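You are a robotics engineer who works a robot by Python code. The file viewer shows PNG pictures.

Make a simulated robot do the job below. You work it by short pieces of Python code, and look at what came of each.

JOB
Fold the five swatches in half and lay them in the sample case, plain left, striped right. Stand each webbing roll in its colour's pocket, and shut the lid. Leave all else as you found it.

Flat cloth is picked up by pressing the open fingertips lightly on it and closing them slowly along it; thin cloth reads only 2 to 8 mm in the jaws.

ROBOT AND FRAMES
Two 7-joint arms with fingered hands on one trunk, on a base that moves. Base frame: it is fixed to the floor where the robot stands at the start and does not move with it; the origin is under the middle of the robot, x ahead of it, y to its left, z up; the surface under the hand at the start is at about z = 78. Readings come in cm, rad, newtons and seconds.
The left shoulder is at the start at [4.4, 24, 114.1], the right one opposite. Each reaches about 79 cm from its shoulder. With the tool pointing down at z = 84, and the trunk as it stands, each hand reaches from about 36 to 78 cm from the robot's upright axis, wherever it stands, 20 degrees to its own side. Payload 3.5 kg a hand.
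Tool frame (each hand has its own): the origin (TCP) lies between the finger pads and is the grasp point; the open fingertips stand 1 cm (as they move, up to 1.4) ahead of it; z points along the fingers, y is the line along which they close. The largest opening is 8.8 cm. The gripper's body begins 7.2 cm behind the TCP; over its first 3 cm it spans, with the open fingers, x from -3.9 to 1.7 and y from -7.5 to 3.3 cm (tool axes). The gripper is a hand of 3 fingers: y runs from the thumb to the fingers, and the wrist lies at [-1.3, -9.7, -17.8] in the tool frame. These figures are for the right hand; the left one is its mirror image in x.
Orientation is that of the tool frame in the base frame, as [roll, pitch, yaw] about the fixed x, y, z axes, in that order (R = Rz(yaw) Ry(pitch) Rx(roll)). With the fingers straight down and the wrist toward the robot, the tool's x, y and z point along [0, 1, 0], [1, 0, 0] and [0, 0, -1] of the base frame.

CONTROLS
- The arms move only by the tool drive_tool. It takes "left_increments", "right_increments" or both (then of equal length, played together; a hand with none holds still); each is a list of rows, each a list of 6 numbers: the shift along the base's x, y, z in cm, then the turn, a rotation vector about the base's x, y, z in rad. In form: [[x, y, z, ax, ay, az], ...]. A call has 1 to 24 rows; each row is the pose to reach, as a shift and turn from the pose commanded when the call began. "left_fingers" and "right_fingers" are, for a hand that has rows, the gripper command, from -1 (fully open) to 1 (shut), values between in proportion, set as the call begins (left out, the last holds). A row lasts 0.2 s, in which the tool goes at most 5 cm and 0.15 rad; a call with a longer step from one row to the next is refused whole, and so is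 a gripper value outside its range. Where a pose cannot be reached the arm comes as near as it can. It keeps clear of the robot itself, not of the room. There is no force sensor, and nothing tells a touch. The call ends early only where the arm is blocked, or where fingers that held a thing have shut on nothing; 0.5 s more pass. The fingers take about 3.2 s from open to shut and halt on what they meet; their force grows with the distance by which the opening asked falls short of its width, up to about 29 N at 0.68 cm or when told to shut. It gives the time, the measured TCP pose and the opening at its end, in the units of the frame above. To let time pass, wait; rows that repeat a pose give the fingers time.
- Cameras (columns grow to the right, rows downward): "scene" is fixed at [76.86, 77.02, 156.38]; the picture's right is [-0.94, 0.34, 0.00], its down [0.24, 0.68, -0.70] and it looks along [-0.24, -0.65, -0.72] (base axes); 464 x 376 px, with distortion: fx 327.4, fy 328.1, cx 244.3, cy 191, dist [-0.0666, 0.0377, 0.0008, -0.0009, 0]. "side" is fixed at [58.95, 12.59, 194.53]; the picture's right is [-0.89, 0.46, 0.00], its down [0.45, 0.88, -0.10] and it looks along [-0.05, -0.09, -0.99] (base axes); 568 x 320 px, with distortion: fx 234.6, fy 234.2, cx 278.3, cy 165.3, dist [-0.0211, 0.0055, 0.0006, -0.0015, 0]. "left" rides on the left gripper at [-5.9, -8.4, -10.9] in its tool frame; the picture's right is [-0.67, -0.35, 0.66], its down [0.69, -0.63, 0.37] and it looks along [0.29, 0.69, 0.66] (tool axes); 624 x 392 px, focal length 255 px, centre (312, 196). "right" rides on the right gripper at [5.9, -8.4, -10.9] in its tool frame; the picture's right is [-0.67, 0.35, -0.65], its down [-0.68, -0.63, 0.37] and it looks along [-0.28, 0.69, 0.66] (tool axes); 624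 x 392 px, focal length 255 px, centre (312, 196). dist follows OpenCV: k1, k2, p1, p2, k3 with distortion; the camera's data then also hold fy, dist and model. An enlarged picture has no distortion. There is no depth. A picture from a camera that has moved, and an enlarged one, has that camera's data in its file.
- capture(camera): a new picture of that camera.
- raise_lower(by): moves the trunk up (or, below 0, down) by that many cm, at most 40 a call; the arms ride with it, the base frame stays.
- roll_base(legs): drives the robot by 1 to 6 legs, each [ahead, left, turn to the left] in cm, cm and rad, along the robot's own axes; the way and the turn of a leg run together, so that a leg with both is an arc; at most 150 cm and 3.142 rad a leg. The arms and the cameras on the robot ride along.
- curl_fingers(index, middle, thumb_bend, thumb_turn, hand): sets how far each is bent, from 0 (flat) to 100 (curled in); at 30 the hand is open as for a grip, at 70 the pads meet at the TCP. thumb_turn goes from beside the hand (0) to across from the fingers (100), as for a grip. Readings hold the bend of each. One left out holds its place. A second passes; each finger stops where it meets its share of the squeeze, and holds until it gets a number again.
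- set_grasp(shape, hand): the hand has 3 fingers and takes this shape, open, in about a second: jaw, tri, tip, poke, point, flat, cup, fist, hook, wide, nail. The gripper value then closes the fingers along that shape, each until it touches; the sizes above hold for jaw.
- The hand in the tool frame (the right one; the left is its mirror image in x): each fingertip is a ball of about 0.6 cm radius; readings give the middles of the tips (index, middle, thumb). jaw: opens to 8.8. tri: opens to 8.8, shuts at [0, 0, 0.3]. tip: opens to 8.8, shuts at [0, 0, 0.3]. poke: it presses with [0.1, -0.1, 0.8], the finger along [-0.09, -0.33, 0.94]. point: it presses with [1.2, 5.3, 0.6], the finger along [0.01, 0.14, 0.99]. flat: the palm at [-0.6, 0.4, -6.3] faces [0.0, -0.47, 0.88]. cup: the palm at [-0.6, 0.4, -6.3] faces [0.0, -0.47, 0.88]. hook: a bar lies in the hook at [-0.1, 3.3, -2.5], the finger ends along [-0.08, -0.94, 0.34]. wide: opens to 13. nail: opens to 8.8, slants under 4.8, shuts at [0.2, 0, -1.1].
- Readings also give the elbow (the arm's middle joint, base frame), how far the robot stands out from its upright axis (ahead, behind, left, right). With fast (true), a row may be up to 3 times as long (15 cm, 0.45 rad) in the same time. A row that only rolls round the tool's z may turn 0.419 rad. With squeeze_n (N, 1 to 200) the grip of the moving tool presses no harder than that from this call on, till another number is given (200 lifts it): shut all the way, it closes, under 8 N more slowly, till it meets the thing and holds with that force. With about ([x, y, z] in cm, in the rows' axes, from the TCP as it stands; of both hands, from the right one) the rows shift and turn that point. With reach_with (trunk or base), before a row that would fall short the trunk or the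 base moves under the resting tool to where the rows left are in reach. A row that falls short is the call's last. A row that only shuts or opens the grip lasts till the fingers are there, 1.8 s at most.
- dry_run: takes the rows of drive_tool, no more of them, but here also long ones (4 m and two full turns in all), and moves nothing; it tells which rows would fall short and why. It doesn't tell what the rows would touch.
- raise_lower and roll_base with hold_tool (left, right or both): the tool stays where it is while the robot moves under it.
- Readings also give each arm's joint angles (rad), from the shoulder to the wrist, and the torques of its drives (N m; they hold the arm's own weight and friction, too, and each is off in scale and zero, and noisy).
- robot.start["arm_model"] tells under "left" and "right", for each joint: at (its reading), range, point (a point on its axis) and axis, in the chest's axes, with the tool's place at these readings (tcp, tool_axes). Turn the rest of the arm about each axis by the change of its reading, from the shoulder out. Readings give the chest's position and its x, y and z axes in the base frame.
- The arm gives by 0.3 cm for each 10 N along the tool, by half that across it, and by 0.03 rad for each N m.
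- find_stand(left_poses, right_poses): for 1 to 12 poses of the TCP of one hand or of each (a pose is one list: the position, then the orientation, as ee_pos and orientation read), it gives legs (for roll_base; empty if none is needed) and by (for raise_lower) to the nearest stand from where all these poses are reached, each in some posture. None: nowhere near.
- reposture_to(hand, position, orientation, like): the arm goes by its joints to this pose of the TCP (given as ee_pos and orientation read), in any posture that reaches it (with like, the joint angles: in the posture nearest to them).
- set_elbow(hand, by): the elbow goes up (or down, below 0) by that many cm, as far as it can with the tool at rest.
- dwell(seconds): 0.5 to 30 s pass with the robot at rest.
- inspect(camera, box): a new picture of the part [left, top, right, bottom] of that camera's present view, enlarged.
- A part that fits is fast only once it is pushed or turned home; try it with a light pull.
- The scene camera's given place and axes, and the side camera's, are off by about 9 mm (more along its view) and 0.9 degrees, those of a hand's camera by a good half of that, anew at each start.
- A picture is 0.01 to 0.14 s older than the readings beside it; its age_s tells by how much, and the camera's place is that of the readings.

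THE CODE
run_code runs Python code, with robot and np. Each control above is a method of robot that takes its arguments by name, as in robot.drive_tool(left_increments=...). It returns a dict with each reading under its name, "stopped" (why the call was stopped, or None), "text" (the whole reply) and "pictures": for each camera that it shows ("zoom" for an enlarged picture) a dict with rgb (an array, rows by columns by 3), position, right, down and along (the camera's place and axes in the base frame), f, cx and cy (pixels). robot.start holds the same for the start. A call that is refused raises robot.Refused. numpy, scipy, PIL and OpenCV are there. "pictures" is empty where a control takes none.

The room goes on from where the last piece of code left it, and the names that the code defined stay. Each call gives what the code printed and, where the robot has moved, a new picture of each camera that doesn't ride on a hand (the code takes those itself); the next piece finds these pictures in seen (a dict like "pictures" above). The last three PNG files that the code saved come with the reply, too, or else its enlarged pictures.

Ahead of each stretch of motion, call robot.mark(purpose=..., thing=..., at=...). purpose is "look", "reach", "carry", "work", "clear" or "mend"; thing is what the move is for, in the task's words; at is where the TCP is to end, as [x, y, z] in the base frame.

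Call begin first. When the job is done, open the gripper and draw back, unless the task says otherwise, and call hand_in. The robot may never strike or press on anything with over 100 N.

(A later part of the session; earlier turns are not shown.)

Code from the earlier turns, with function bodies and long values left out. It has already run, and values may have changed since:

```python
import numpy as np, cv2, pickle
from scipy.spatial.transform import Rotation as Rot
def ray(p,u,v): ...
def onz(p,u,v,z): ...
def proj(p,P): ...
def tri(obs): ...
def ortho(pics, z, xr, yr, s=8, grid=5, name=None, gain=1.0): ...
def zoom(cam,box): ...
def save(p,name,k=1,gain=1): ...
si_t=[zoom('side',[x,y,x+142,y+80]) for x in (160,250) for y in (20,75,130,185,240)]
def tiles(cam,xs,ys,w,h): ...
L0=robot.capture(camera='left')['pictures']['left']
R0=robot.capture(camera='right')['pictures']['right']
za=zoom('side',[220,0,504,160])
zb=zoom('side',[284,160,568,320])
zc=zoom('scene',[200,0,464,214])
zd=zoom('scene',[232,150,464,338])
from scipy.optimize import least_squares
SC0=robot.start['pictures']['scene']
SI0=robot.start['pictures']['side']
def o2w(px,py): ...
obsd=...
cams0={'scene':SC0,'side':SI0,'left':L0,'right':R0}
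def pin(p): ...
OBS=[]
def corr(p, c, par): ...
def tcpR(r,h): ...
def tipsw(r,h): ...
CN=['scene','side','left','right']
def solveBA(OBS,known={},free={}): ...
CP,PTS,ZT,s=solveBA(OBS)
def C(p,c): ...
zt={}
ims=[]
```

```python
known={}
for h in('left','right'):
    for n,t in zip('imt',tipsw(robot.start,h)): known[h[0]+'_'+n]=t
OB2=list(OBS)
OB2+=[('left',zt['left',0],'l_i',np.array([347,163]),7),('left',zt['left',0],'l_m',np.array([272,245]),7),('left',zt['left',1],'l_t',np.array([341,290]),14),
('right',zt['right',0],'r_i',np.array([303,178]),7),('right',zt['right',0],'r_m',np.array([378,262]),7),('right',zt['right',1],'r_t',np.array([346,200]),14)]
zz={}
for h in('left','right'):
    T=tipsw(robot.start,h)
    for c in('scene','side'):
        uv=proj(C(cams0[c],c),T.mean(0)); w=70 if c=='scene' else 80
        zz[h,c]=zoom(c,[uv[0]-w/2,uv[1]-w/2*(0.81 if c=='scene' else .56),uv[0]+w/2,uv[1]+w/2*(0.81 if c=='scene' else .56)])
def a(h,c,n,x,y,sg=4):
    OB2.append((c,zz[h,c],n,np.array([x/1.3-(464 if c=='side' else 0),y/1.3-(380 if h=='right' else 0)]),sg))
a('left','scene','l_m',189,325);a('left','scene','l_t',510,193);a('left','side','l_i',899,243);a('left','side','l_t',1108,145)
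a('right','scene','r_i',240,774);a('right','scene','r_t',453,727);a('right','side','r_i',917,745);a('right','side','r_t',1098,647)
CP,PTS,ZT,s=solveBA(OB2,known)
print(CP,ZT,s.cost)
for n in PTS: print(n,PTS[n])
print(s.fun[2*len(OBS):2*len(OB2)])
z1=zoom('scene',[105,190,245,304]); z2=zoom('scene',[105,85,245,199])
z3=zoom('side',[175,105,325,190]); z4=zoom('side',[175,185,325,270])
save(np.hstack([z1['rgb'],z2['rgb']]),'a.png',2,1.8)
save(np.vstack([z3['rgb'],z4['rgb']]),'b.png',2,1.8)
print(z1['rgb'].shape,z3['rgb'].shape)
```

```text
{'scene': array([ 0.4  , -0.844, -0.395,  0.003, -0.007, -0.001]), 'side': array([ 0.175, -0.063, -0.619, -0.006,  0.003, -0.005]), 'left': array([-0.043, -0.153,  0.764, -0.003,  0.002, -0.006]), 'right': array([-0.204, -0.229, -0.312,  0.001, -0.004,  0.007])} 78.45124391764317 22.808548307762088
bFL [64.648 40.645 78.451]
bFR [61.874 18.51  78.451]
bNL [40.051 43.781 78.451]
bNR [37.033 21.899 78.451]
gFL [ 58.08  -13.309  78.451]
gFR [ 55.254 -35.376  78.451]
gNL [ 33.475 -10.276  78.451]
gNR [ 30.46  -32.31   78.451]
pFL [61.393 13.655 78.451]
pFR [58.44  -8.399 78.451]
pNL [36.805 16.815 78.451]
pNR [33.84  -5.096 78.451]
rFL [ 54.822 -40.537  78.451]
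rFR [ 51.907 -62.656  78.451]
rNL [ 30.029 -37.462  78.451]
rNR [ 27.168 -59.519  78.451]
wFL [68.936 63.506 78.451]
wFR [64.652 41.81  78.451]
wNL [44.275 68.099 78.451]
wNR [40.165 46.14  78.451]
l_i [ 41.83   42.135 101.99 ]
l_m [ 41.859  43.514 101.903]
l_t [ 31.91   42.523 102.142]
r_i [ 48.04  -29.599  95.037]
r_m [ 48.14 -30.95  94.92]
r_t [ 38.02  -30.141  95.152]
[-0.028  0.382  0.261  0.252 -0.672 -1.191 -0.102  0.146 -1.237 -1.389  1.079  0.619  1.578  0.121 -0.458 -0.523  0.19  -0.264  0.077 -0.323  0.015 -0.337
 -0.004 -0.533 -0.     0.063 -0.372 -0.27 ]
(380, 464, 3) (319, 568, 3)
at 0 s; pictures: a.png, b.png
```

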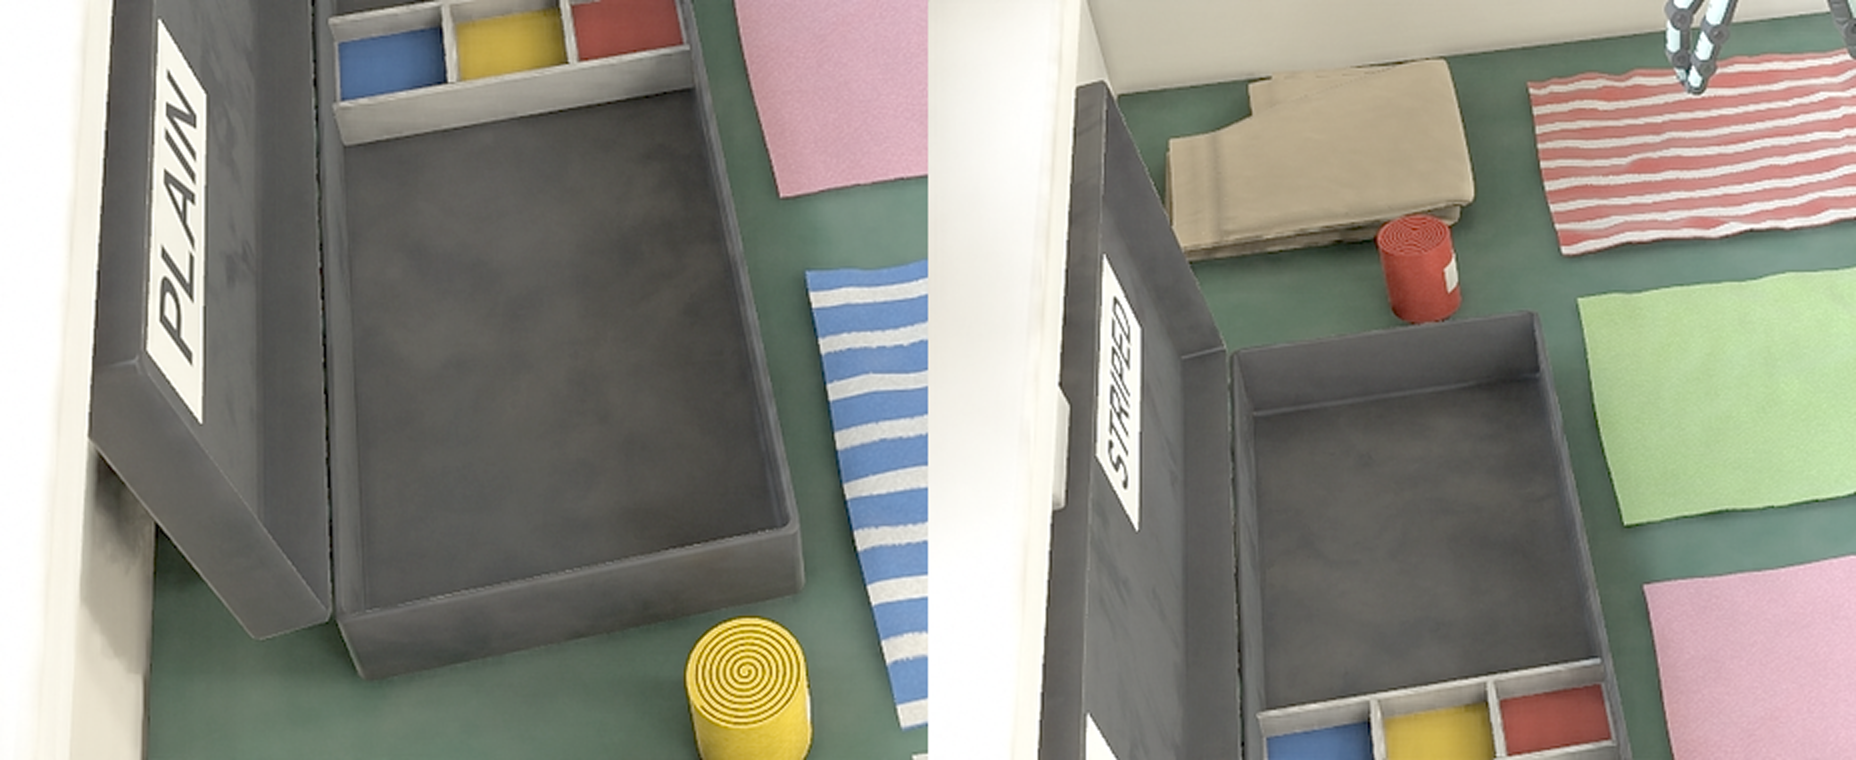

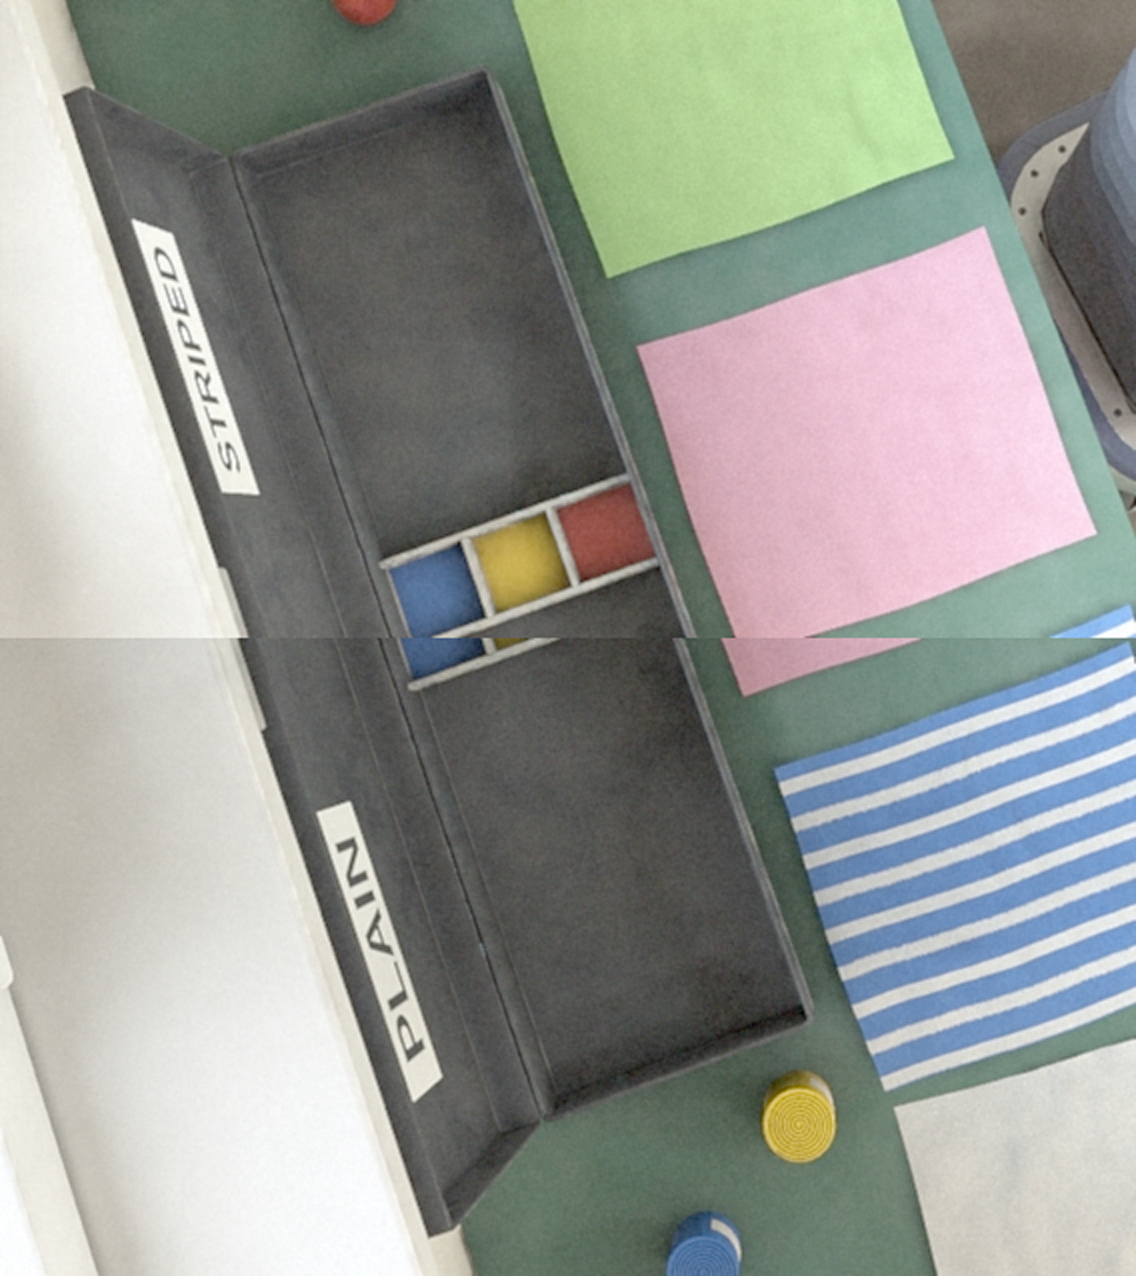

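```python
def A_(x,y): return (C(z1,'scene'),x/2,y/2) if x<928 else (C(z2,'scene'),(x-928)/2,y/2)
def B_(x,y): return (C(z3,'side'),x/2,y/2) if y<638 else (C(z4,'side'),x/2,(y-638)/2)
TH=np.radians(-7.5)
RT=Rot.from_euler('z',TH).as_matrix()
def toT(P): return np.asarray(P)@RT
def frT(P): return np.asarray(P)@RT.T
def show(n,obs):
    P,e=tri(obs); print(n,P,'T',toT(P),e); return P
show('rim FL(near left)',[A_(797,527),B_(810,1021)])
show('rim near right',[A_(1535,311),B_(488,70)])
show('rim far left',[A_(336,617),B_(544,1120)])
show('rim far right',[A_(1231,350),B_(230,155)])
show('lid top left rim',[A_(140,360),B_(452,1228)])
show('lid top left back',[A_(89,436),B_(429,1235)])
show('lid top right rim',[A_(1106,81),B_(88,88)])
show('lid top right back',[A_(1077,88),B_(64,96)])
show('PLAIN tl',[A_(146,350),B_(413,1101)])
show('PLAIN bl',[A_(201,423),B_(442,1078)])
show('PLAIN tr',[A_(160,20),B_(318,811)])
show('STRIPED br',[A_(1142,331),B_(172,233)])
show('STRIPED bl',[A_(1139,529),B_(259,493)])
show('pocket far right',[A_(1257,714),B_(381,565)])
show('pocket near right',[A_(1601,660),B_(626,478)])
show('pocket far left',[A_(334,106),B_(409,688)])
show('pocket near left',[A_(691,46),B_(660,563)])
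show('div1 right',[A_(1375,699),B_(465,540)])
show('div2 right',[A_(1491,680),B_(551,510)])
show('div1 left',[A_(451,85),B_(491,616)])
show('div2 left',[A_(572,64),B_(576,586)])
show('yellow top',[A_(745,671),B_(799,1125)])
for n,o in [('case bottom FL',A_(803,592)),('case bottom far L',A_(367,680)),('floor far right',A_(1253,414)),('floor near right',A_(1538,375)),('pocket base far',A_(345,146)),('pocket base near',A_(694,88))]:
    print(n,toT(onz(*o,78.3)),toT(onz(*o,78.8)))
for n in PTS: print(n,toT(PTS[n]))
# wall, drum
zA=C(za,'side'); zB=C(zb,'side')
for x,y in [(303,330),(400,300),(525,257),(965,235)]: print('door foot',toT(onz(zA,x/2,y/2,0)))
print('door foot scene',toT(onz(C(zc,'scene'),335/2,648/2,0)),toT(onz(C(zd,'scene'),250/2,137/2,0)))
print('table corner',toT(onz(zA,196/2,126/2,78.2)),toT(onz(zB,335/2,(1166-638)/2,78.2)))
print('wall at table',toT(onz(*A_(1130,94),78.2)),toT(onz(*A_(1850,18),78.2)))
for z in (50,60,70,80):
    print(z,[toT(onz(zB,x/2,(y-638)/2,z)) for x,y in [(560,986),(403,1170),(768,1200),(470,1015)]])
print('drum foot',[toT(onz(zB,x/2,(y-638)/2,0)) for x,y in [(300,1030),(325,985),(380,966)]])
print('handles',show('h',[(zB,243/2,(862-638)/2),(C(zd,'scene'),443/2,533/2)]))
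print('column top',show('c',[(zA,455/2,380/2),(C(zc,'scene'),408/2,413/2)]))
```

```text
rim FL(near left) [66.654 33.59  83.052] T [61.7   42.003 83.052] [0.08, 0.08]
rim near right [ 59.089 -28.229  83.195] T [ 62.268 -20.275  83.195] [0.03, 0.03]
rim far left [84.207 31.425 83.118] T [79.384 42.148 83.118] [0.01, 0.01]
rim far right [ 76.598 -30.744  83.025] T [ 79.956 -20.483  83.025] [0.0, 0.0]
lid top left rim [ 86.832  31.184 100.871] T [ 82.019  42.251 100.871] [0.0, 0.0]
lid top left back [89.044 31.488 98.119] T [84.172 42.841 98.119] [0.13, 0.13]
lid top right rim [ 79.242 -30.894 100.656] T [ 82.596 -20.286 100.656] [0.05, 0.05]
lid top right back [ 80.717 -31.222 100.362] T [ 84.101 -20.419 100.362] [0.08, 0.08]
PLAIN tl [87.826 25.332 94.095] T [83.768 36.579 94.095] [0.02, 0.02]
PLAIN bl [87.089 25.519 89.314] T [83.013 36.669 89.314] [0.0, 0.0]
PLAIN tr [85.744  8.397 93.866] T [83.915 19.517 93.866] [0.01, 0.01]
STRIPED br [ 80.899 -25.615  88.903] T [ 83.55  -14.837  88.903] [0.04, 0.04]
STRIPED bl [82.883 -8.566 89.31 ] T [83.292  2.326 89.31 ] [0.02, 0.02]
pocket far right [79.699 -2.37  81.337] T [79.327  8.053 81.337] [0.04, 0.04]
pocket near right [62.855 -0.225 81.435] T [62.346  7.981 81.435] [0.12, 0.12]
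pocket far left [80.425  3.433 81.262] T [79.289 13.901 81.262] [0.05, 0.05]
pocket near left [63.423  5.713 81.579] T [62.135 13.942 81.579] [0.04, 0.04]
div1 right [74.063 -1.349 81.425] T [73.605  8.33  81.425] [0.03, 0.03]
div2 right [68.278 -0.583 81.518] T [67.77   8.334 81.518] [0.03, 0.03]
div1 left [74.828  3.787 81.027] T [73.694 13.522 81.027] [0.04, 0.04]
div2 left [69.038  4.544 81.165] T [67.855 13.517 81.165] [0.04, 0.04]
yellow top [70.201 38.844 83.223] T [64.53  47.674 83.223] [0.01, 0.01]
case bottom FL [61.626 42.193 78.3  ] [61.652 42.472 78.8  ]
case bottom far L [79.144 42.322 78.3  ] [79.058 42.6   78.8  ]
floor far right [ 79.653 -20.492  78.3  ] [ 79.565 -19.816  78.8  ]
floor near right [ 62.62  -20.649  78.3  ] [ 62.639 -19.973  78.8  ]
pocket base far [79.302 13.861 78.3  ] [79.216 14.319 78.8  ]
pocket base near [62.188 13.709 78.3  ] [62.21  14.168 78.8  ]
bFL [58.79  48.736 78.451]
bFR [58.929 26.427 78.451]
bNL [33.994 48.634 78.451]
bNR [33.858 26.546 78.451]
gFL [59.321 -5.614 78.451]
gFR [ 59.398 -27.861  78.451]
gNL [34.53  -5.819 78.451]
gNR [ 34.416 -28.058  78.451]
pFL [59.086 21.551 78.451]
pFR [59.036 -0.699 78.451]
pNL [34.295 21.475 78.451]
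pNR [34.216 -0.635 78.451]
rFL [ 59.644 -33.035  78.451]
rFR [ 59.641 -55.344  78.451]
rNL [ 34.662 -33.222  78.451]
rNR [ 34.704 -55.464  78.451]
wFL [60.057 71.961 78.451]
wFR [58.641 49.891 78.451]
wNL [35.007 73.295 78.451]
wNR [33.799 50.988 78.451]
l_i [ 35.973  47.234 101.99 ]
l_m [ 35.821  48.606 101.903]
l_t [ 26.087  46.325 102.142]
r_i [ 51.492 -23.076  95.037]
r_m [ 51.768 -24.401  94.92 ]
r_t [ 41.629 -24.921  95.152]
door foot [ 10.14  -62.155   0.   ]
door foot [-12.765 -61.579   0.   ]
door foot [-42.914 -61.788   0.   ]
door foot [-138.974  -33.821    0.   ]
door foot scene [ -3.135 -63.758   0.   ] [ -2.295 -63.91    0.   ]
table corner [ 32.747 -61.356  78.2  ] [31.837 82.515 78.2  ]
wall at table [ 87.637 -60.297  78.2  ] [ 34.813 -59.889  78.2  ]
50 [array([-16.778,  84.454,  50.   ]), array([ 16.329, 101.51 ,  50.   ]), array([-34.264, 123.968,  50.   ]), array([-1.961, 83.834, 50.   ])]
60 [array([-11.72,  80.03,  60.  ]), array([19.106, 95.911, 60.   ]), array([-28.001, 116.822,  60.   ]), array([ 2.077, 79.453, 60.   ])]
70 [array([-6.662, 75.606, 70.   ]), array([21.883, 90.311, 70.   ]), array([-21.739, 109.676,  70.   ]), array([ 6.114, 75.071, 70.   ])]
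80 [array([-1.604, 71.182, 80.   ]), array([24.66 , 84.712, 80.   ]), array([-15.476, 102.529,  80.   ]), array([10.151, 70.69 , 80.   ])]
drum foot [array([12.232, 96.804,  0.   ]), array([ 4.033, 90.114,  0.   ]), array([-8.198, 90.351,  0.   ])]
h [33.212 42.41  69.975] T [27.393 46.382 69.975] [0.05, 0.05]
handles [33.212 42.41  69.975]
c [ 14.335 -14.559  89.074] T [ 16.113 -12.563  89.074] [0.05, 0.05]
column top [ 14.335 -14.559  89.074]
at 0 s; pictures: none, as the robot has not moved
```

```python
TH=np.radians(-7.1); RT=Rot.from_euler('z',TH).as_matrix()
RDOWN=np.array([[0,1,0],[1,0,0],[0,0,-1.]]).T
def ori(yaw=0,tilt=0,roll=0,th=None):
    # table frame: tilt>0 fingers lean ahead; roll>0 fingers lean to the left; yaw>0 turn left (degrees)
    Rz=RT if th is None else Rot.from_euler('z',th).as_matrix()
    return Rz@Rot.from_euler('z',yaw,degrees=True).as_matrix()@Rot.from_euler('x',roll,degrees=True).as_matrix()@Rot.from_euler('y',-tilt,degrees=True).as_matrix()@RDOWN
ST=robot.start
def cur(h): return np.array(ST[h+'_ee_pos']),tcpR(ST,h)
def row(h,P,R):
    p0,R0=cur(h); return list(P-p0)+list(Rot.from_matrix(R@R0.T).as_rotvec())
def virt(P,R,base):
    # pose as seen from a planned base (u,v,heading deg in table frame), mapped onto the present base
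    b=frT([base[0],base[1],0]); hb=TH+np.radians(base[2])
    x,y,hd=ST['robot x, y, heading']
    M=Rot.from_euler('z',hd-hb).as_matrix()
    return np.array([x,y,0])+M@(P-b), M@R
def dry(poses,base):
    kw={}
    for h,l in poses.items():
        kw[h+'_increments']=[row(h,*virt(frT(p),R,base)) for p,R in l]
    r=robot.dry_run(**kw); return r
def pair(u,v,z,half=9,tilt=0,yaw=0): 
    return {'left':([u,v+half,z],ori(-yaw,tilt)),'right':([u,v-half,z],ori(yaw,tilt))}
def seq(l): return {h:[a[h] for a in l] for h in('left','right')}
r=dry(seq([pair(46.7,10,88),pair(46.7,10,79),pair(46.7,10,97),pair(77,27.5,98,tilt=10),pair(77,27.5,91,tilt=10),pair(67,27.5,80,tilt=10)]),(4,19,0))
print(r)
```

```text
{'stopped': None, 'text': 'left hand would fall short: row 1, 2, 3, 4, 5, 6 (row 1: joint 1, 2 at its end (1 is at the shoulder); short by 17.4 cm and 0.0 rad; another posture of the arm reaches the last pose; with reach_with the robot looks for a place from which the rows are in reach)\nleft fingertips at the last pose, as now bent (base frame): [[68.2, 17.2, 80.8], [68.3, 18.6, 80.7], [58.4, 17.6, 79.2]]\nright fingertips at the last pose, as now bent (base frame): [[68.3, 0.2, 80.8], [68.4, -1.2, 80.7], [58.5, -0.4, 79.2]]', 'left hand would fall short': 'row 1, 2, 3, 4, 5, 6 (row 1: joint 1, 2 at its end (1 is at the shoulder); short by 17.4 cm and 0.0 rad; another posture of the arm reaches the last pose; with reach_with the robot looks for a place from which the rows are in reach)', 'left fingertips at the last pose, as now bent (base frame)': [[68.2, 17.2, 80.8], [68.3, 18.6, 80.7], [58.4, 17.6, 79.2]], 'right fingertips at the last pose, as now bent (base frame)': [[68.3, 0.2, 80.8], [68.4, -1.2, 80.7], [58.5, -0.4, 79.2]], 'pictures': {}}
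at 0 s; pictures: scene, side
```

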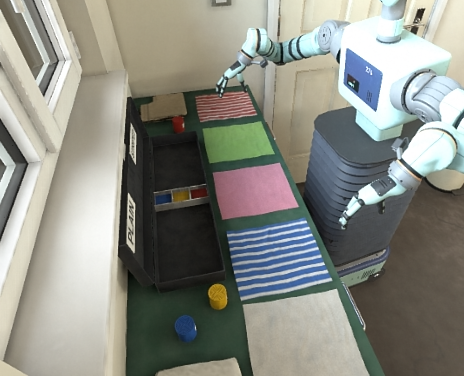

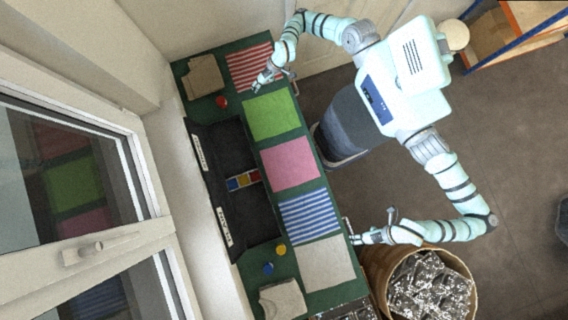

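```python
AM=robot.start['arm_model']
def rotm(a,t):
    K=np.array([[0,-a[2],a[1]],[a[2],0,-a[0]],[-a[1],a[0],0]]); return np.eye(3)+np.sin(t)*K+(1-np.cos(t))*K@K
AX={h:np.array(AM[h]['axis'])/np.linalg.norm(AM[h]['axis'],axis=1)[:,None] for h in AM}
PT={h:np.array(AM[h]['point']) for h in AM}; RNG={h:np.array(AM[h]['range']) for h in AM}
TA={h:Rot.from_matrix(np.array(AM[h]['tool_axes']).T).as_matrix() for h in AM}
def fk(h,q):
    R=np.eye(3);t=np.zeros(3);pts=[];axs=[]
    for i in range(7):
        p=R@PT[h][i]+t; a=R@AX[h][i]; pts.append(p);axs.append(a)
        M=rotm(a,q[i]-AM[h]['at'][i]); R=M@R; t=M@(t-p)+p
    return R@np.array(AM[h]['tcp'])+t, R@TA[h], np.array(pts),np.array(axs)
def chest(r): return np.array(r['chest position']),Rot.from_matrix(np.array(r['chest axes']).T).as_matrix()
cp,cR=chest(robot.start)
for h in AM:
    P,R,pts,_=fk(h,robot.start[h+'_joint angles']); print(cp+cR@P,robot.start[h+'_ee_pos'],cp+cR@pts[3],robot.start[h+'_elbow'])
    print((cp+pts@cR.T))
```

```text
[ 36.701  42.435 102.475] [36.88, 42.53, 102.26] [  0.84   53.992 114.108] [0.8, 54.0, 114.1]
[[  5.393  17.3   113.689]
 [  4.426  23.95  114.116]
 [  2.527  32.781 113.902]
 [  0.84   53.992 114.108]
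 [ 10.053  52.481 116.327]
 [ 26.988  43.771 120.237]
 [ 30.301  43.763 115.845]]
[ 42.919 -30.137  95.465] [43.08, -30.07, 95.24] [ 15.336 -48.717  98.89 ] [15.3, -48.7, 98.8]
[[  5.401 -17.3   113.692]
 [  6.164 -24.    113.722]
 [  8.073 -31.508 109.07 ]
 [ 15.336 -48.717  98.89 ]
 [ 22.685 -44.181 103.074]
 [ 33.193 -31.364 113.233]
 [ 36.51  -31.381 108.844]]
at 0 s; pictures: none, as the robot has not moved
```

```python
TOFF={}
for h in AM:
    P,R,_,_=fk(h,robot.start[h+'_joint angles']); TOFF[h]=R.T@(cR.T@(np.array(robot.start[h+'_ee_pos'])-cp)-P)
def fk2(h,q):
    P,R,pts,axs=fk(h,q); return P+R@TOFF[h],R,pts,axs
def ik(h,P,R,q0,qref=None,it=60,k=0.15,marg=0.08):
    q=np.array(q0,float); lo=RNG[h][:,0]+marg; hi=RNG[h][:,1]-marg
    for i in range(it):
        p,r,pts,axs=fk2(h,q)
        e=np.concatenate([(P-p)/25,Rot.from_matrix(R@r.T).as_rotvec()])
        J=np.vstack([np.cross(axs,p-pts).T/25,axs.T])
        free=np.ones(7)
        for _ in range(2):
            Jf=J*free; Jp=Jf.T@np.linalg.inv(Jf@Jf.T+2e-3*np.eye(6))
            dq=Jp@e
            if qref is not None and i<it-10: dq+=(np.eye(7)-Jp@Jf)@(k*(qref-q)*free)
            bad=((q<=lo+1e-6)&(dq<0))|((q>=hi-1e-6)&(dq>0))
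            if not bad.any(): break
            free=free*(~bad)
        dq*=min(1,0.3/ (np.abs(dq).max()+1e-9)); q=np.clip(q+dq,lo,hi)
    p,r,pts,axs=fk2(h,q)
    return q,np.linalg.norm(P-p),np.linalg.norm(Rot.from_matrix(R@r.T).as_rotvec()),pts
CH_P=np.array([1.11,0.16,114.16]); CH_R=Rot.from_euler('z',-0.005).as_matrix()@cR
QREF=np.array(robot.start['right_joint angles'])
def solveT(h,pT,Rw,base,dz=0,q0=QREF,qref=QREF):
    M=Rot.from_euler('z',base[2],degrees=True).as_matrix()
    c=np.array([base[0],base[1],dz])+M@CH_P; Rc=M@CH_R
    q,e,a,pts=ik(h,Rc.T@(np.array(pT)-c),Rc.T@RT.T@Rw,q0,qref)
    return q,e,a,c+pts@Rc.T
def chk(poses,base,dz=0,qref=QREF):
    print('base',base,dz)
    for h,l in poses.items():
        q=QREF
        for p,R in l:
            q,e,a,pts=solveT(h,p,R,base,dz,q,qref)
            print(' ',h[0],np.array(p),'err %.1f %.2f'%(e,a),'q',np.round(q,2),'elbow',np.round(pts[3],0))
chk(seq([pair(46.7,10,88),pair(46.7,10,79),pair(46.7,10,97),pair(77,27.5,98,tilt=10),pair(77,27.5,91,tilt=10),pair(67,27.5,80,tilt=10)]),(4,19,0))
chk(seq([pair(47,-44.3,79),pair(47,-44.3,97)]),(2,-10,-20))
chk(seq([pair(47,-44.3,79),pair(47,-44.3,97)]),(2,-15,-20))
chk(seq([pair(47,-44.3,79),pair(47,-44.3,97)]),(2,-20,-30))
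chk(seq([pair(47,-44.3,79),pair(47,-44.3,97)]),(2,-20,0))
chk(seq([pair(47,61.5,79),pair(47,61.5,97)]),(2,45,0))
chk(seq([pair(47,61.5,79),pair(47,61.5,97)]),(2,35,15))
```

```text
base (4, 19, 0) 0
  l [46.7 19.  88. ] err 0.0 0.00 q [ 0.72  0.11 -0.71  2.03  0.97 -2.54  1.91] elbow [28. 42. 89.]
  l [46.7 19.  79. ] err 0.0 0.00 q [ 0.65  0.22 -0.88  1.9   0.67 -2.08  1.77] elbow [26. 45. 88.]
  l [46.7 19.  97. ] err 0.7 0.03 q [ 0.69 -0.32 -0.4   2.08  0.73 -2.78  1.55] elbow [24. 30. 90.]
  l [77.  36.5 98. ] err 0.0 0.00 q [ 1.26  0.5  -0.46  1.08  0.89 -1.43  0.92] elbow [ 39.  49. 106.]
  l [77.  36.5 91. ] err 0.0 0.00 q [ 1.17  0.47 -0.51  1.03  0.79 -1.26  0.89] elbow [ 38.  49. 103.]
  l [67.  36.5 80. ] err 0.0 0.00 q [ 0.78  0.53 -0.57  1.46  0.59 -1.27  1.11] elbow [30. 54. 94.]
  r [46.7  1.  88. ] err 0.0 0.00 q [ 0.51  0.67 -0.43  2.33  1.15 -2.2   1.63] elbow [ 23. -21.  92.]
  r [46.7  1.  79. ] err 0.0 0.00 q [ 0.36  0.65 -0.55  2.18  0.76 -1.79  1.41] elbow [ 18. -21.  90.]
  r [46.7  1.  97. ] err 0.0 0.00 q [ 0.85  0.91 -0.48  2.39  1.65 -2.36  2.01] elbow [ 29. -25. 102.]
  r [77.  18.5 98. ] err 0.0 0.00 q [ 1.53  0.15 -0.63  0.66  0.75 -1.32  1.09] elbow [ 40.   2. 110.]
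  r [77.  18.5 91. ] err 0.0 0.00 q [ 1.46  0.1  -0.69  0.56  0.66 -1.13  1.08] elbow [ 39.   3. 108.]
  r [67.  18.5 80. ] err 0.0 0.00 q [ 1.02  0.19 -0.79  1.17  0.46 -1.36  1.4 ] elbow [35. -4. 96.]
base (2, -10, -20) 0
  l [ 47.  -35.3  79. ] err 0.0 0.00 q [ 0.99 -0.1  -0.84  1.2   0.62 -2.03  2.07] elbow [33. -6. 95.]
  l [ 47.  -35.3  97. ] err 0.0 0.00 q [ 1.16 -0.26 -0.43  1.4   0.86 -2.71  2.16] elbow [ 32. -11.  99.]
  r [ 47.  -53.3  79. ] err 0.0 0.00 q [ 0.61  0.66 -0.32  1.55  1.09 -1.33  0.45] elbow [  9. -55.  93.]
  r [ 47.  -53.3  97. ] err 0.0 0.00 q [ 0.85  0.74 -0.15  1.73  1.47 -1.91  0.78] elbow [ 13. -57.  99.]
base (2, -15, -20) 0
  l [ 47.  -35.3  79. ] err 0.0 0.00 q [ 0.85  0.01 -0.82  1.45  0.64 -2.15  2.07] elbow [33. -6. 92.]
  l [ 47.  -35.3  97. ] err 0.1 0.01 q [ 0.98 -0.32 -0.34  1.64  0.69 -2.78  1.98] elbow [ 29. -15.  95.]
  r [ 47.  -53.3  79. ] err 0.0 0.00 q [ 0.61  0.62 -0.4   1.65  1.01 -1.38  0.61] elbow [  9. -59.  93.]
  r [ 47.  -53.3  97. ] err 0.0 0.00 q [ 0.86  0.7  -0.23  1.84  1.45 -1.97  0.95] elbow [ 14. -61.  99.]
base (2, -20, -30) 0
  l [ 47.  -35.3  79. ] err 0.0 0.00 q [ 0.59  0.22 -0.67  1.84  0.69 -2.36  2.13] elbow [34. -7. 88.]
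  l [ 47.  -35.3  97. ] err 0.8 0.03 q [ 0.74 -0.32 -0.18  2.02  0.43 -2.78  1.67] elbow [ 26. -21.  91.]
  r [ 47.  -53.3  79. ] err 0.0 0.00 q [ 0.79  0.4  -0.6   1.53  0.93 -1.4   0.66] elbow [  9. -60.  93.]
  r [ 47.  -53.3  97. ] err 0.0 0.00 q [ 1.05  0.44 -0.42  1.72  1.34 -1.97  0.98] elbow [ 14. -62.  99.]
base (2, -20, 0) 0
  l [ 47.  -35.3  79. ] err 0.0 0.00 q [ 0.96 -0.16 -0.97  1.28  0.59 -1.91  1.86] elbow [28. -7. 94.]
  l [ 47.  -35.3  97. ] err 0.0 0.00 q [ 1.18 -0.27 -0.64  1.48  1.   -2.6   2.05] elbow [ 30. -11.  99.]
  r [ 47.  -53.3  79. ] err 0.0 0.00 q [ 0.16  0.85 -0.15  2.03  0.95 -1.42  0.92] elbow [ 11. -66.  93.]
  r [ 47.  -53.3  97. ] err 0.0 0.00 q [ 0.43  1.02  0.08  2.21  1.57 -2.02  1.27] elbow [ 17. -69. 100.]
base (2, 45, 0) 0
  l [47.  70.5 79. ] err 0.0 0.00 q [ 0.28  0.77 -0.36  2.11  0.84 -1.59  1.19] elbow [15. 89. 92.]
  l [47.  70.5 97. ] err 0.0 0.00 q [ 0.63  0.98 -0.2   2.31  1.57 -2.17  1.62] elbow [ 23.  92. 100.]
  r [47.  52.5 79. ] err 0.0 0.00 q [ 0.81  0.05 -0.92  1.61  0.63 -2.01  1.8 ] elbow [27. 25. 91.]
  r [47.  52.5 97. ] err 0.0 0.00 q [ 0.93 -0.29 -0.49  1.78  0.91 -2.78  1.86] elbow [27. 34. 94.]
base (2, 35, 15) 0
  l [47.  70.5 79. ] err 0.0 0.00 q [ 0.5   0.68 -0.38  1.8   0.97 -1.42  0.76] elbow [10. 79. 92.]
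  l [47.  70.5 97. ] err 0.0 0.00 q [ 0.78  0.78 -0.21  1.98  1.48 -2.03  1.11] elbow [16. 82. 99.]
  r [47.  52.5 79. ] err 0.0 0.00 q [ 0.85  0.01 -0.86  1.49  0.64 -2.12  2.01] elbow [32. 24. 91.]
  r [47.  52.5 97. ] err 0.1 0.00 q [ 0.96 -0.32 -0.39  1.67  0.75 -2.78  1.96] elbow [29. 32. 95.]
at 0 s; pictures: none, as the robot has not moved
```

```python
for n in 'wbpgr':
    c=np.array([toT(PTS[n+k]) for k in('NL','FL','FR','NR')]); print(n,c[:,:2].ravel(),c.mean(0))
for base,yaw in [((3,17,0),10),((3,16,0),20)]:
    chk(seq([pair(46.7,10,86,yaw=yaw),pair(46.7,10,79,yaw=yaw),pair(50,14,96,yaw=yaw),pair(77,27.5,96,tilt=10,yaw=yaw),pair(77,27.5,90,tilt=10,yaw=yaw),pair(67,27.5,80,tilt=0,yaw=yaw)]),base)
CMD={h:cur(h) for h in('left','right')}
LOG=[]
def upd(r,reset=()):
    global ST
    ST=r; LOG.append({k:v for k,v in r.items() if k!='pictures'})
    for h in reset: CMD[h]=cur(h)
    return r
def brief(r=None):
    r=r or ST
    print('t',r['clock'],'stopped',r['stopped'],'base',r['robot x, y, heading'],'T',toT([*r['robot x, y, heading'][:2],0])[:2],'chest z',r['chest position'][2])
    for h in('left','right'):
        print(' ',h[0],'T',toT(r[h+'_ee_pos']),'dev',toT(np.array(r[h+'_ee_pos'])-CMD[h][0]),'rdev',toT(Rot.from_matrix(tcpR(r,h)@CMD[h][1].T).as_rotvec()),'w',r[h+'_grip_width'],'elb',np.round(toT(r[h+'_elbow']),0))
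        print('    q',r[h+'_joint angles'],'tips',r[h+'_fingertips'])
def rows_for(h,poses):
    p0,R0=CMD[h]
    return [[float(a) for a in list(P-p0)+list(Rot.from_matrix(R@R0.T).as_rotvec())] for P,R in poses]
def play(paths,fingers={},dryrun=False,**kw):
    # paths: hand -> list of (table-frame position, base-frame rotation)
    W={h:[(frT(p),R) for p,R in l] for h,l in paths.items()}
    a={h+'_increments':rows_for(h,l) for h,l in W.items()}
    if dryrun: return robot.dry_run(**a)
    for h,f in fingers.items(): a[h+'_fingers']=f
    r=robot.drive_tool(**a,**kw)
    for h,l in W.items(): CMD[h]=l[-1]
    upd(r)
    if r['stopped']:
        print('STOPPED',r['stopped']); print(r['text'][:600])
    return r
from scipy.interpolate import PchipInterpolator
def path(wps,speed=3.2,wspeed=0.1,n=None,ease=True,start=None):
    # wps: hand -> list of waypoints (pT,R); smooth, synchronous
    hs=list(wps); K=len(wps[hs[0]])
    X={}
    for h in hs:
        p0,R0=(toT(CMD[h][0]),CMD[h][1]) if start is None else start[h]
        X[h]=np.array([np.r_[p0,0,0,0]]+[np.r_[p,Rot.from_matrix(R@R0.T).as_rotvec()] for p,R in wps[h]]),R0
    seg=np.max([np.maximum(np.linalg.norm(np.diff(X[h][0][:,:3],axis=0),axis=1)/speed,np.linalg.norm(np.diff(X[h][0][:,3:],axis=0),axis=1)/wspeed) for h in hs],0)+1e-3
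    s=np.r_[0,np.cumsum(seg)]
    N=n or int(np.ceil(s[-1]*(1.25 if ease else 1)))+(1 if ease else 0)
    t=np.arange(1,N+1)/N
    if ease:
        a=0.2; vm=1/(1-a)
        t=np.where(t<a,vm*t*t/(2*a),np.where(t>1-a,1-vm*(1-t)**2/(2*a),vm*(t-a/2)))
    out={}
    for h in hs:
        Y=PchipInterpolator(s,X[h][0])(t*s[-1])
        out[h]=[(y[:3],Rot.from_rotvec(y[3:]).as_matrix()@X[h][1]) for y in Y]
    return out
def go(wps,fingers={},**kw):
    pk={k:kw.pop(k) for k in('speed','wspeed','n','ease') if k in kw}
    P=path(wps,**pk); N=len(next(iter(P.values()))); assert N<=24,N
    return play(P,fingers,**kw)
def mark(purpose,thing,pT): robot.mark(purpose=purpose,thing=thing,at=[round(float(a),1) for a in frT(pT)])
def leg_to(u,v,hd):
    x,y,h0=ST['robot x, y, heading']; b=frT([u,v,0]); dth=TH+np.radians(hd)-h0
    d=Rot.from_euler('z',-h0).as_matrix()@(b-np.array([x,y,0]))
    if abs(dth)>1e-4:
        S=np.sin(dth)/dth; Cc=(1-np.cos(dth))/dth
        d=np.linalg.solve([[S,-Cc],[Cc,S]],d[:2])
    return [float(d[0]),float(d[1]),float(dth)]
print(leg_to(3,17,0))
```

```text
w [35.518 73.049 60.557 71.54  58.988 49.481 34.154 50.75 ] [47.304 61.205 78.451]
b [34.333 48.396 59.129 48.324 59.112 26.015 34.042 26.309] [46.654 37.261 78.451]
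p [34.444 21.235 59.235 21.138 59.03  -1.111 34.211 -0.874] [46.73  10.097 78.451]
g [ 34.489  -6.06   59.28   -6.028  59.202 -28.275  34.22  -28.297] [ 46.798 -17.165  78.451]
r [ 34.429 -33.463  59.412 -33.45   59.254 -55.759  34.316 -55.705] [ 46.853 -44.594  78.451]
base (3, 17, 0) 0
  l [46.7 19.  86. ] err 0.0 0.00 q [ 0.73  0.3  -0.74  2.06  0.94 -2.21  1.64] elbow [28. 45. 90.]
  l [46.7 19.  79. ] err 0.0 0.00 q [ 0.63  0.33 -0.83  1.94  0.69 -1.9   1.51] elbow [25. 47. 89.]
  l [50 23 96] err 0.0 0.00 q [ 0.98  0.47 -0.59  2.1   1.44 -2.44  1.84] elbow [34. 48. 97.]
  l [77.  36.5 96. ] err 0.0 0.00 q [ 1.23  0.52 -0.4   0.97  0.99 -1.27  0.56] elbow [ 38.  48. 105.]
  l [77.  36.5 90. ] err 0.0 0.00 q [ 1.17  0.49 -0.44  0.91  0.93 -1.11  0.5 ] elbow [ 37.  48. 103.]
  l [67.  36.5 80. ] err 0.0 0.00 q [ 0.86  0.52 -0.47  1.28  0.91 -1.31  0.72] elbow [31. 51. 96.]
  r [46.7  1.  86. ] err 0.0 0.00 q [ 0.51  0.65 -0.47  2.25  1.06 -1.97  1.35] elbow [ 22. -23.  92.]
  r [46.7  1.  79. ] err 0.0 0.00 q [ 0.4   0.64 -0.56  2.13  0.8  -1.68  1.21] elbow [ 19. -23.  90.]
  r [50  5 96] err 0.0 0.00 q [ 0.89  0.63 -0.48  2.18  1.47 -2.33  1.69] elbow [ 31. -20.  98.]
  r [77.  18.5 96. ] err 0.0 0.00 q [ 1.6   0.07 -0.62  0.4   0.81 -1.03  0.74] elbow [ 39.   2. 112.]
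  r [77.  18.5 90. ] err 0.3 0.01 q [ 1.59 -0.   -0.68  0.19  0.79 -0.8   0.65] elbow [ 38.   5. 111.]
  r [67.  18.5 80. ] err 0.0 0.00 q [ 1.15  0.12 -0.71  0.92  0.71 -1.27  1.03] elbow [35. -3. 99.]
base (3, 16, 0) 0
  l [46.7 19.  86. ] err 0.0 0.00 q [ 0.71  0.38 -0.7   2.09  0.98 -2.05  1.41] elbow [27. 47. 91.]
  l [46.7 19.  79. ] err 0.0 0.00 q [ 0.61  0.4  -0.79  1.98  0.74 -1.75  1.27] elbow [25. 48. 89.]
  l [50 23 96] err 0.0 0.00 q [ 0.93  0.51 -0.52  2.12  1.42 -2.27  1.54] elbow [33. 49. 97.]
  l [77.  36.5 96. ] err 0.0 0.00 q [ 1.24  0.52 -0.31  0.9   1.14 -1.25  0.24] elbow [ 38.  47. 105.]
  l [77.  36.5 90. ] err 0.0 0.00 q [ 1.17  0.49 -0.34  0.83  1.1  -1.09  0.15] elbow [ 37.  47. 103.]
  l [67.  36.5 80. ] err 0.0 0.00 q [ 0.85  0.53 -0.4   1.24  1.04 -1.27  0.42] elbow [31. 51. 96.]
  r [46.7  1.  86. ] err 0.0 0.00 q [ 0.51  0.66 -0.45  2.23  1.11 -1.86  1.14] elbow [ 22. -24.  92.]
  r [46.7  1.  79. ] err 0.0 0.00 q [ 0.41  0.65 -0.54  2.11  0.87 -1.58  0.99] elbow [ 19. -24.  90.]
  r [50  5 96] err 0.0 0.00 q [ 0.87  0.61 -0.45  2.16  1.46 -2.21  1.44] elbow [ 31. -20.  97.]
  r [77.  18.5 96. ] err 0.0 0.00 q [ 1.67  0.04 -0.53  0.2   0.96 -0.89  0.34] elbow [ 38.   3. 114.]
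  r [77.  18.5 90. ] err 0.7 0.01 q [ 1.54  0.04 -0.66  0.28  0.94 -0.79  0.39] elbow [ 38.   2. 110.]
  r [67.  18.5 80. ] err 0.0 0.00 q [ 1.16  0.12 -0.68  0.88  0.78 -1.19  0.77] elbow [35. -4. 99.]
[3.5550842763513946, 16.871425290746252, -0.12891837689159738]
at 0 s; pictures: none, as the robot has not moved
```

```python
mark('reach','pink swatch',[46.7,19,86])
r=upd(robot.roll_base(legs=[leg_to(4.5,19,0)]),('left','right')); brief()
print(r['pictures'].keys())
L1=robot.capture(camera='left')['pictures']['left']; R1=robot.capture(camera='right')['pictures']['right']
save(np.vstack([L1['rgb'],R1['rgb']]),'hands.png',1.5)
pp=pair(46.73,10.1,86,yaw=10)
print(play(path({h:[pp[h]] for h in pp}),dryrun=True)['text'])
```

```text
t 2.2 stopped None base [6.49, 18.67, -0.115] T [ 4.133 19.329] chest z 114.16
  l T [ 40.61   61.743 102.25 ] dev [0. 0. 0.] rdev [0. 0. 0.] w 8.76 elb [  5.  73. 114.]
    q [-0.541, 1.463, 0.901, 2.244, 1.813, -1.417, 0.906] tips [[-0.4, 4.95, 0.27], [0.98, 4.98, 0.35], [0.0, -4.97, 0.12]]
  r T [ 47.181 -10.831  95.27 ] dev [0. 0. 0.] rdev [0. 0. 0.] w 8.77 elb [ 20. -30.  99.]
    q [0.387, 1.011, 0.007, 2.349, 1.524, -2.046, 1.41] tips [[0.47, 4.96, 0.2], [-0.88, 5.06, 0.32], [-0.07, -5.06, 0.09]]
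dict_keys([])
every row is in reach
left fingertips at the last pose, as now bent (base frame): [[53.2, 11.2, 86.0], [53.7, 12.5, 85.9], [43.8, 14.6, 86.1]]
right fingertips at the last pose, as now bent (base frame): [[51.3, -4.0, 85.9], [51.4, -5.4, 85.8], [41.4, -5.0, 86.0]]
at 2 s; pictures: scene, side, hands.png
```

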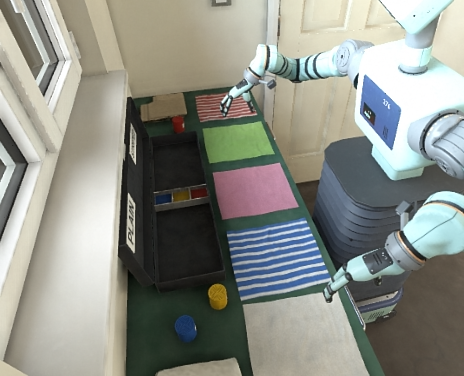

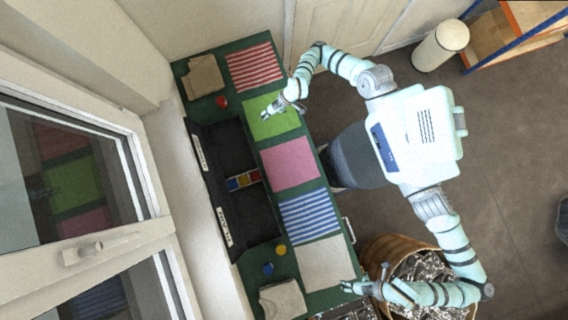

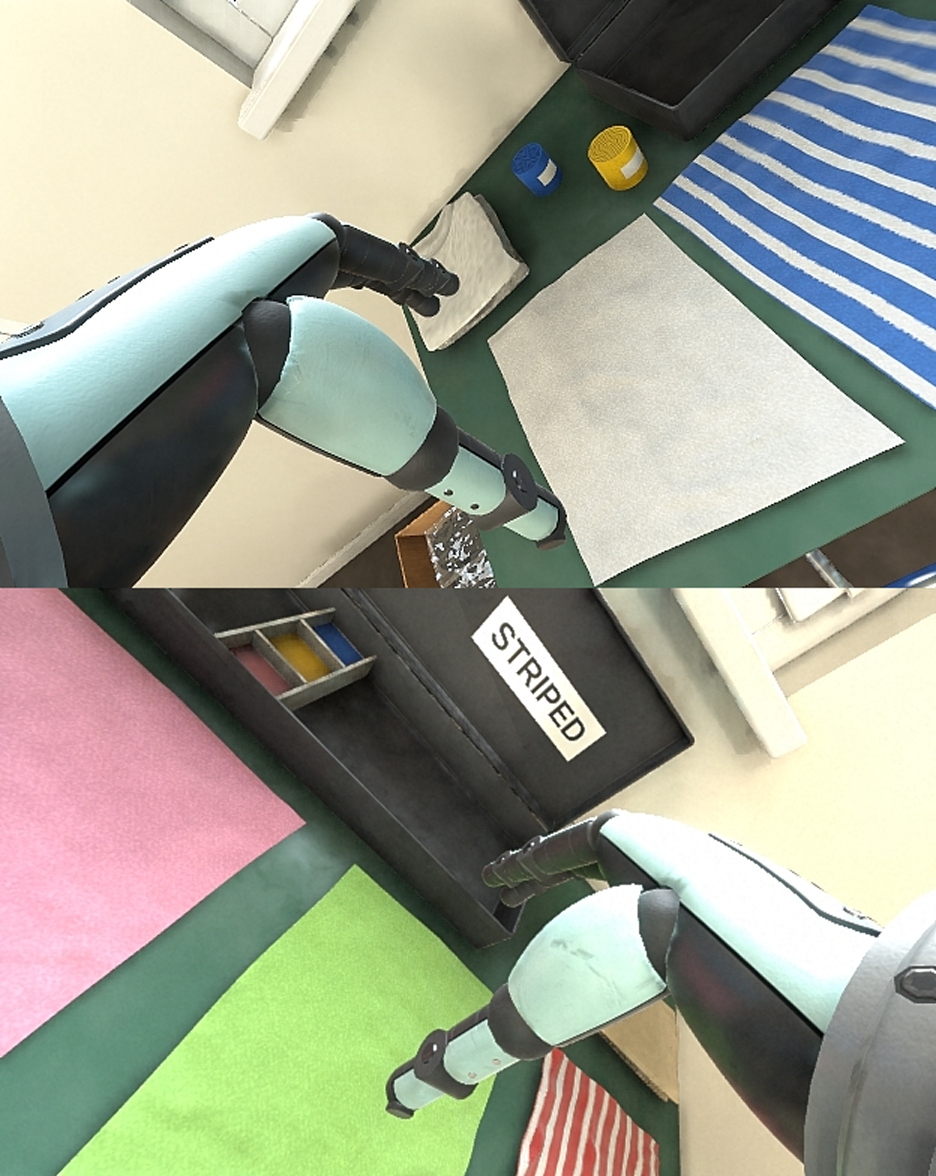

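```python
S=seq([pair(46.73,10.1,86,yaw=10),pair(46.73,10.1,79,yaw=10),pair(52,15,96,yaw=10),pair(77,27.5,96,tilt=10,yaw=10),pair(77,27.5,90,tilt=10,yaw=10),pair(67,27.5,80,tilt=0,yaw=10)])
print(play(S,dryrun=True)['text'])
P1=path({h:[pp[h]] for h in pp})
P1={h:P1[h]+S[h][1:] for h in P1}; print(len(P1['left']))
print(play(P1,dryrun=True)['text'])
def orthoT(pics,z,ur,vr,s=8,grid=5,name=None,gain=1.0):
    if isinstance(pics,dict): pics=[pics]
    q=[]
    for p in pics:
        d=dict(p)
        for k in('position','right','down','along'): d[k]=toT(p[k])
        q.append(d)
    return ortho(q,z,ur,vr,s,grid,name,gain)
orthoT([C(L1,'left'),C(R1,'right')],78.4,(30,85),(-60,80),s=10,name='o1.png',gain=1.2)
orthoT([C(p,'side') for p in si_t],78.4,(30,85),(-60,80),s=10,name='o2.png',gain=1.2);
```

```text
every row is in reach
left fingertips at the last pose, as now bent (base frame): [[75.4, 26.0, 80.0], [75.9, 27.3, 79.9], [66.1, 29.4, 80.1]]
right fingertips at the last pose, as now bent (base frame): [[73.5, 10.8, 79.9], [73.7, 9.4, 79.8], [63.7, 9.8, 80.0]]
24
every row is in reach
left fingertips at the last pose, as now bent (base frame): [[75.4, 26.0, 80.0], [75.9, 27.3, 79.9], [66.1, 29.4, 80.1]]
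right fingertips at the last pose, as now bent (base frame): [[73.5, 10.8, 79.9], [73.7, 9.4, 79.8], [63.7, 9.8, 80.0]]
at 2 s; pictures: scene, side, o1.png, o2.png
```

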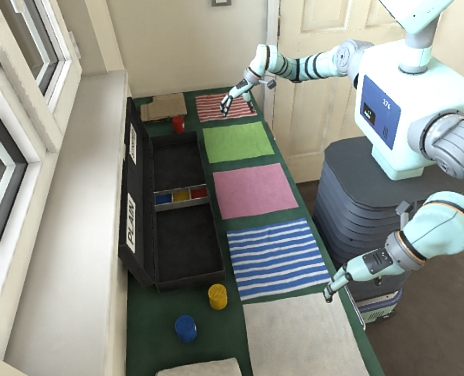

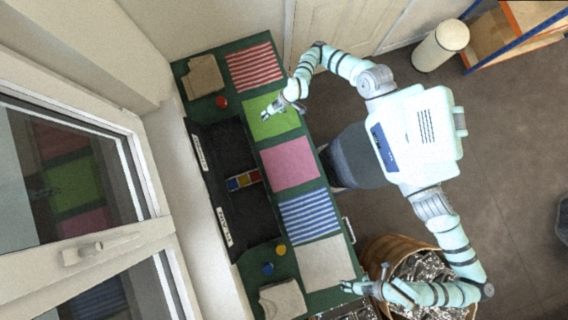

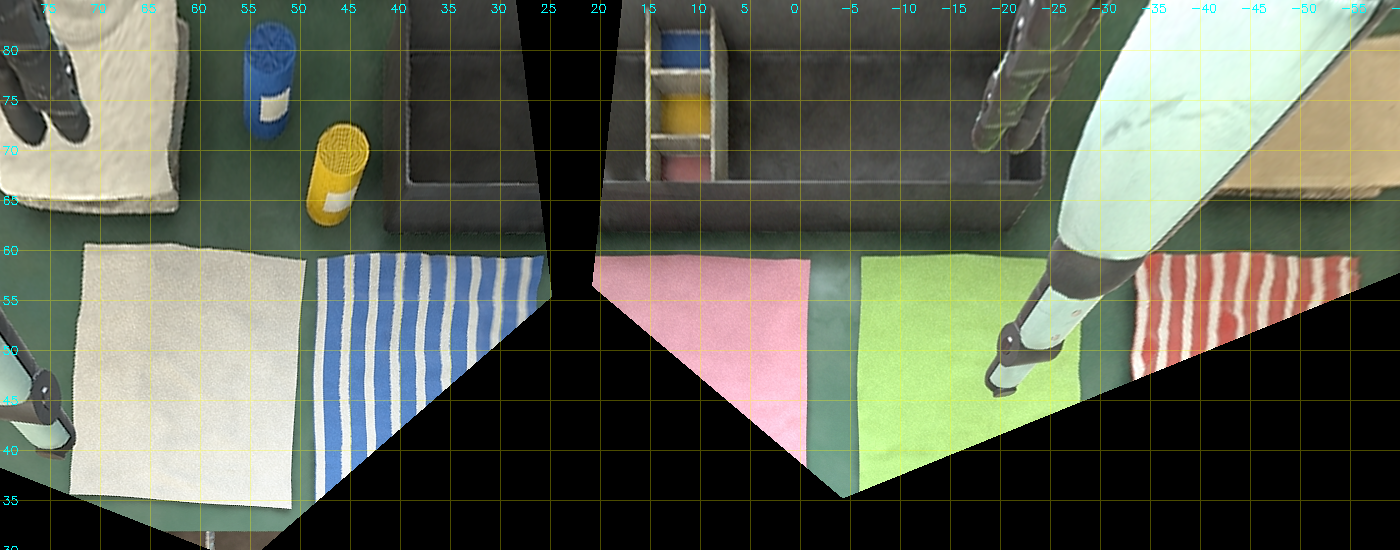

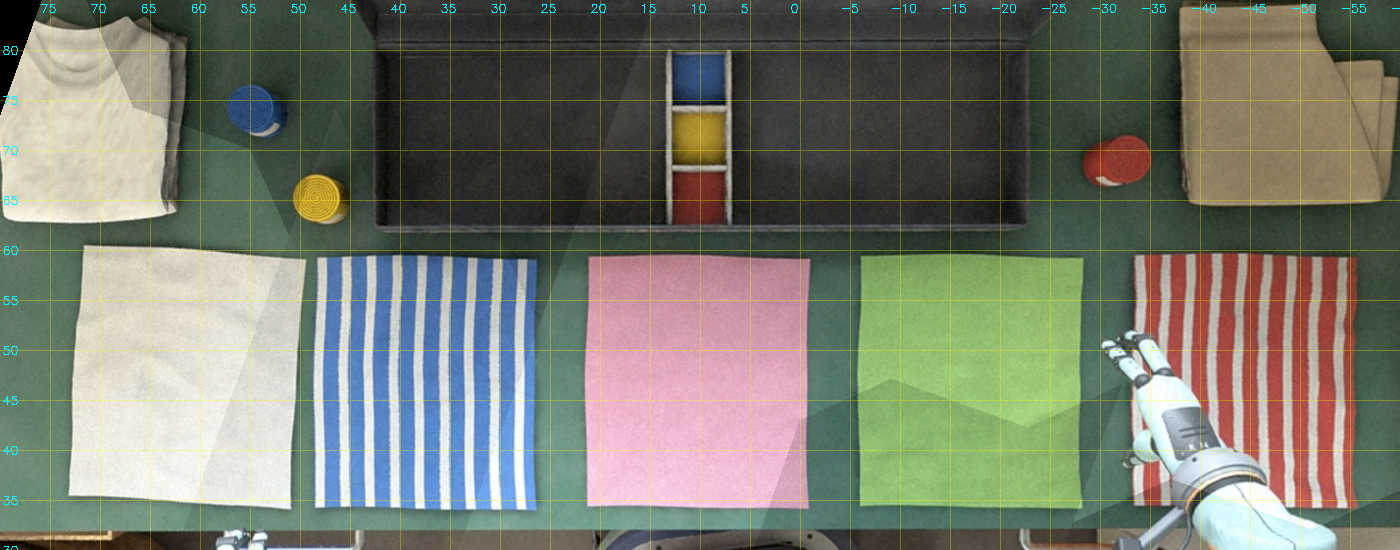

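```python
mark('reach','pink swatch',[46.8,19.1,84])
pp=pair(46.8,10.1,84,yaw=10)
r=go({h:[pp[h]] for h in pp},{'left':0,'right':0},speed=3.8); brief()
def hands(name='hands.png',k=1.5,gain=1):
    a=robot.capture(camera='left')['pictures']['left']; b=robot.capture(camera='right')['pictures']['right']
    if name: save(np.vstack([a['rgb'],b['rgb']]),name,k,gain)
    return a,b
L2,R2=hands()
orthoT([C(L2,'left')],78.4,(30,70),(-10,50),s=14,name='o1.png',gain=1.0)
orthoT([C(R2,'right')],78.4,(30,70),(-30,30),s=14,name='o2.png',gain=1.0);
print(r['left_joint torques'],r['right_joint torques'])
```

```text
t 7.4 stopped None base [6.48, 18.66, -0.115] T [ 4.124 19.318] chest z 114.18
  l T [46.66  19.074 84.18 ] dev [-0.14  -0.026  0.18 ] rdev [-0.003  0.002 -0.   ] w 4.35 elb [28. 46. 89.]
    q [0.682, 0.241, -0.791, 2.037, 0.841, -2.176, 1.632] tips [[-0.48, 2.79, 0.35], [0.89, 2.82, 0.29], [-0.02, -2.89, 0.17]]
  r T [46.719  1.043 84.11 ] dev [-0.081 -0.057  0.11 ] rdev [ 0.002 -0.    -0.005] w 4.3 elb [ 20. -22.  91.]
    q [0.386, 0.679, -0.428, 2.292, 0.986, -1.887, 1.281] tips [[0.45, 2.71, 0.27], [-0.84, 2.76, 0.33], [-0.06, -2.91, 0.24]]
[8.5, -1.1, 3.34, 3.65, -0.22, -0.05, -0.03] [6.78, 4.26, 3.64, 3.42, -0.07, 0.21, 0.15]
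at 7 s; pictures: scene, side, hands.png, o1.png, o2.png
```

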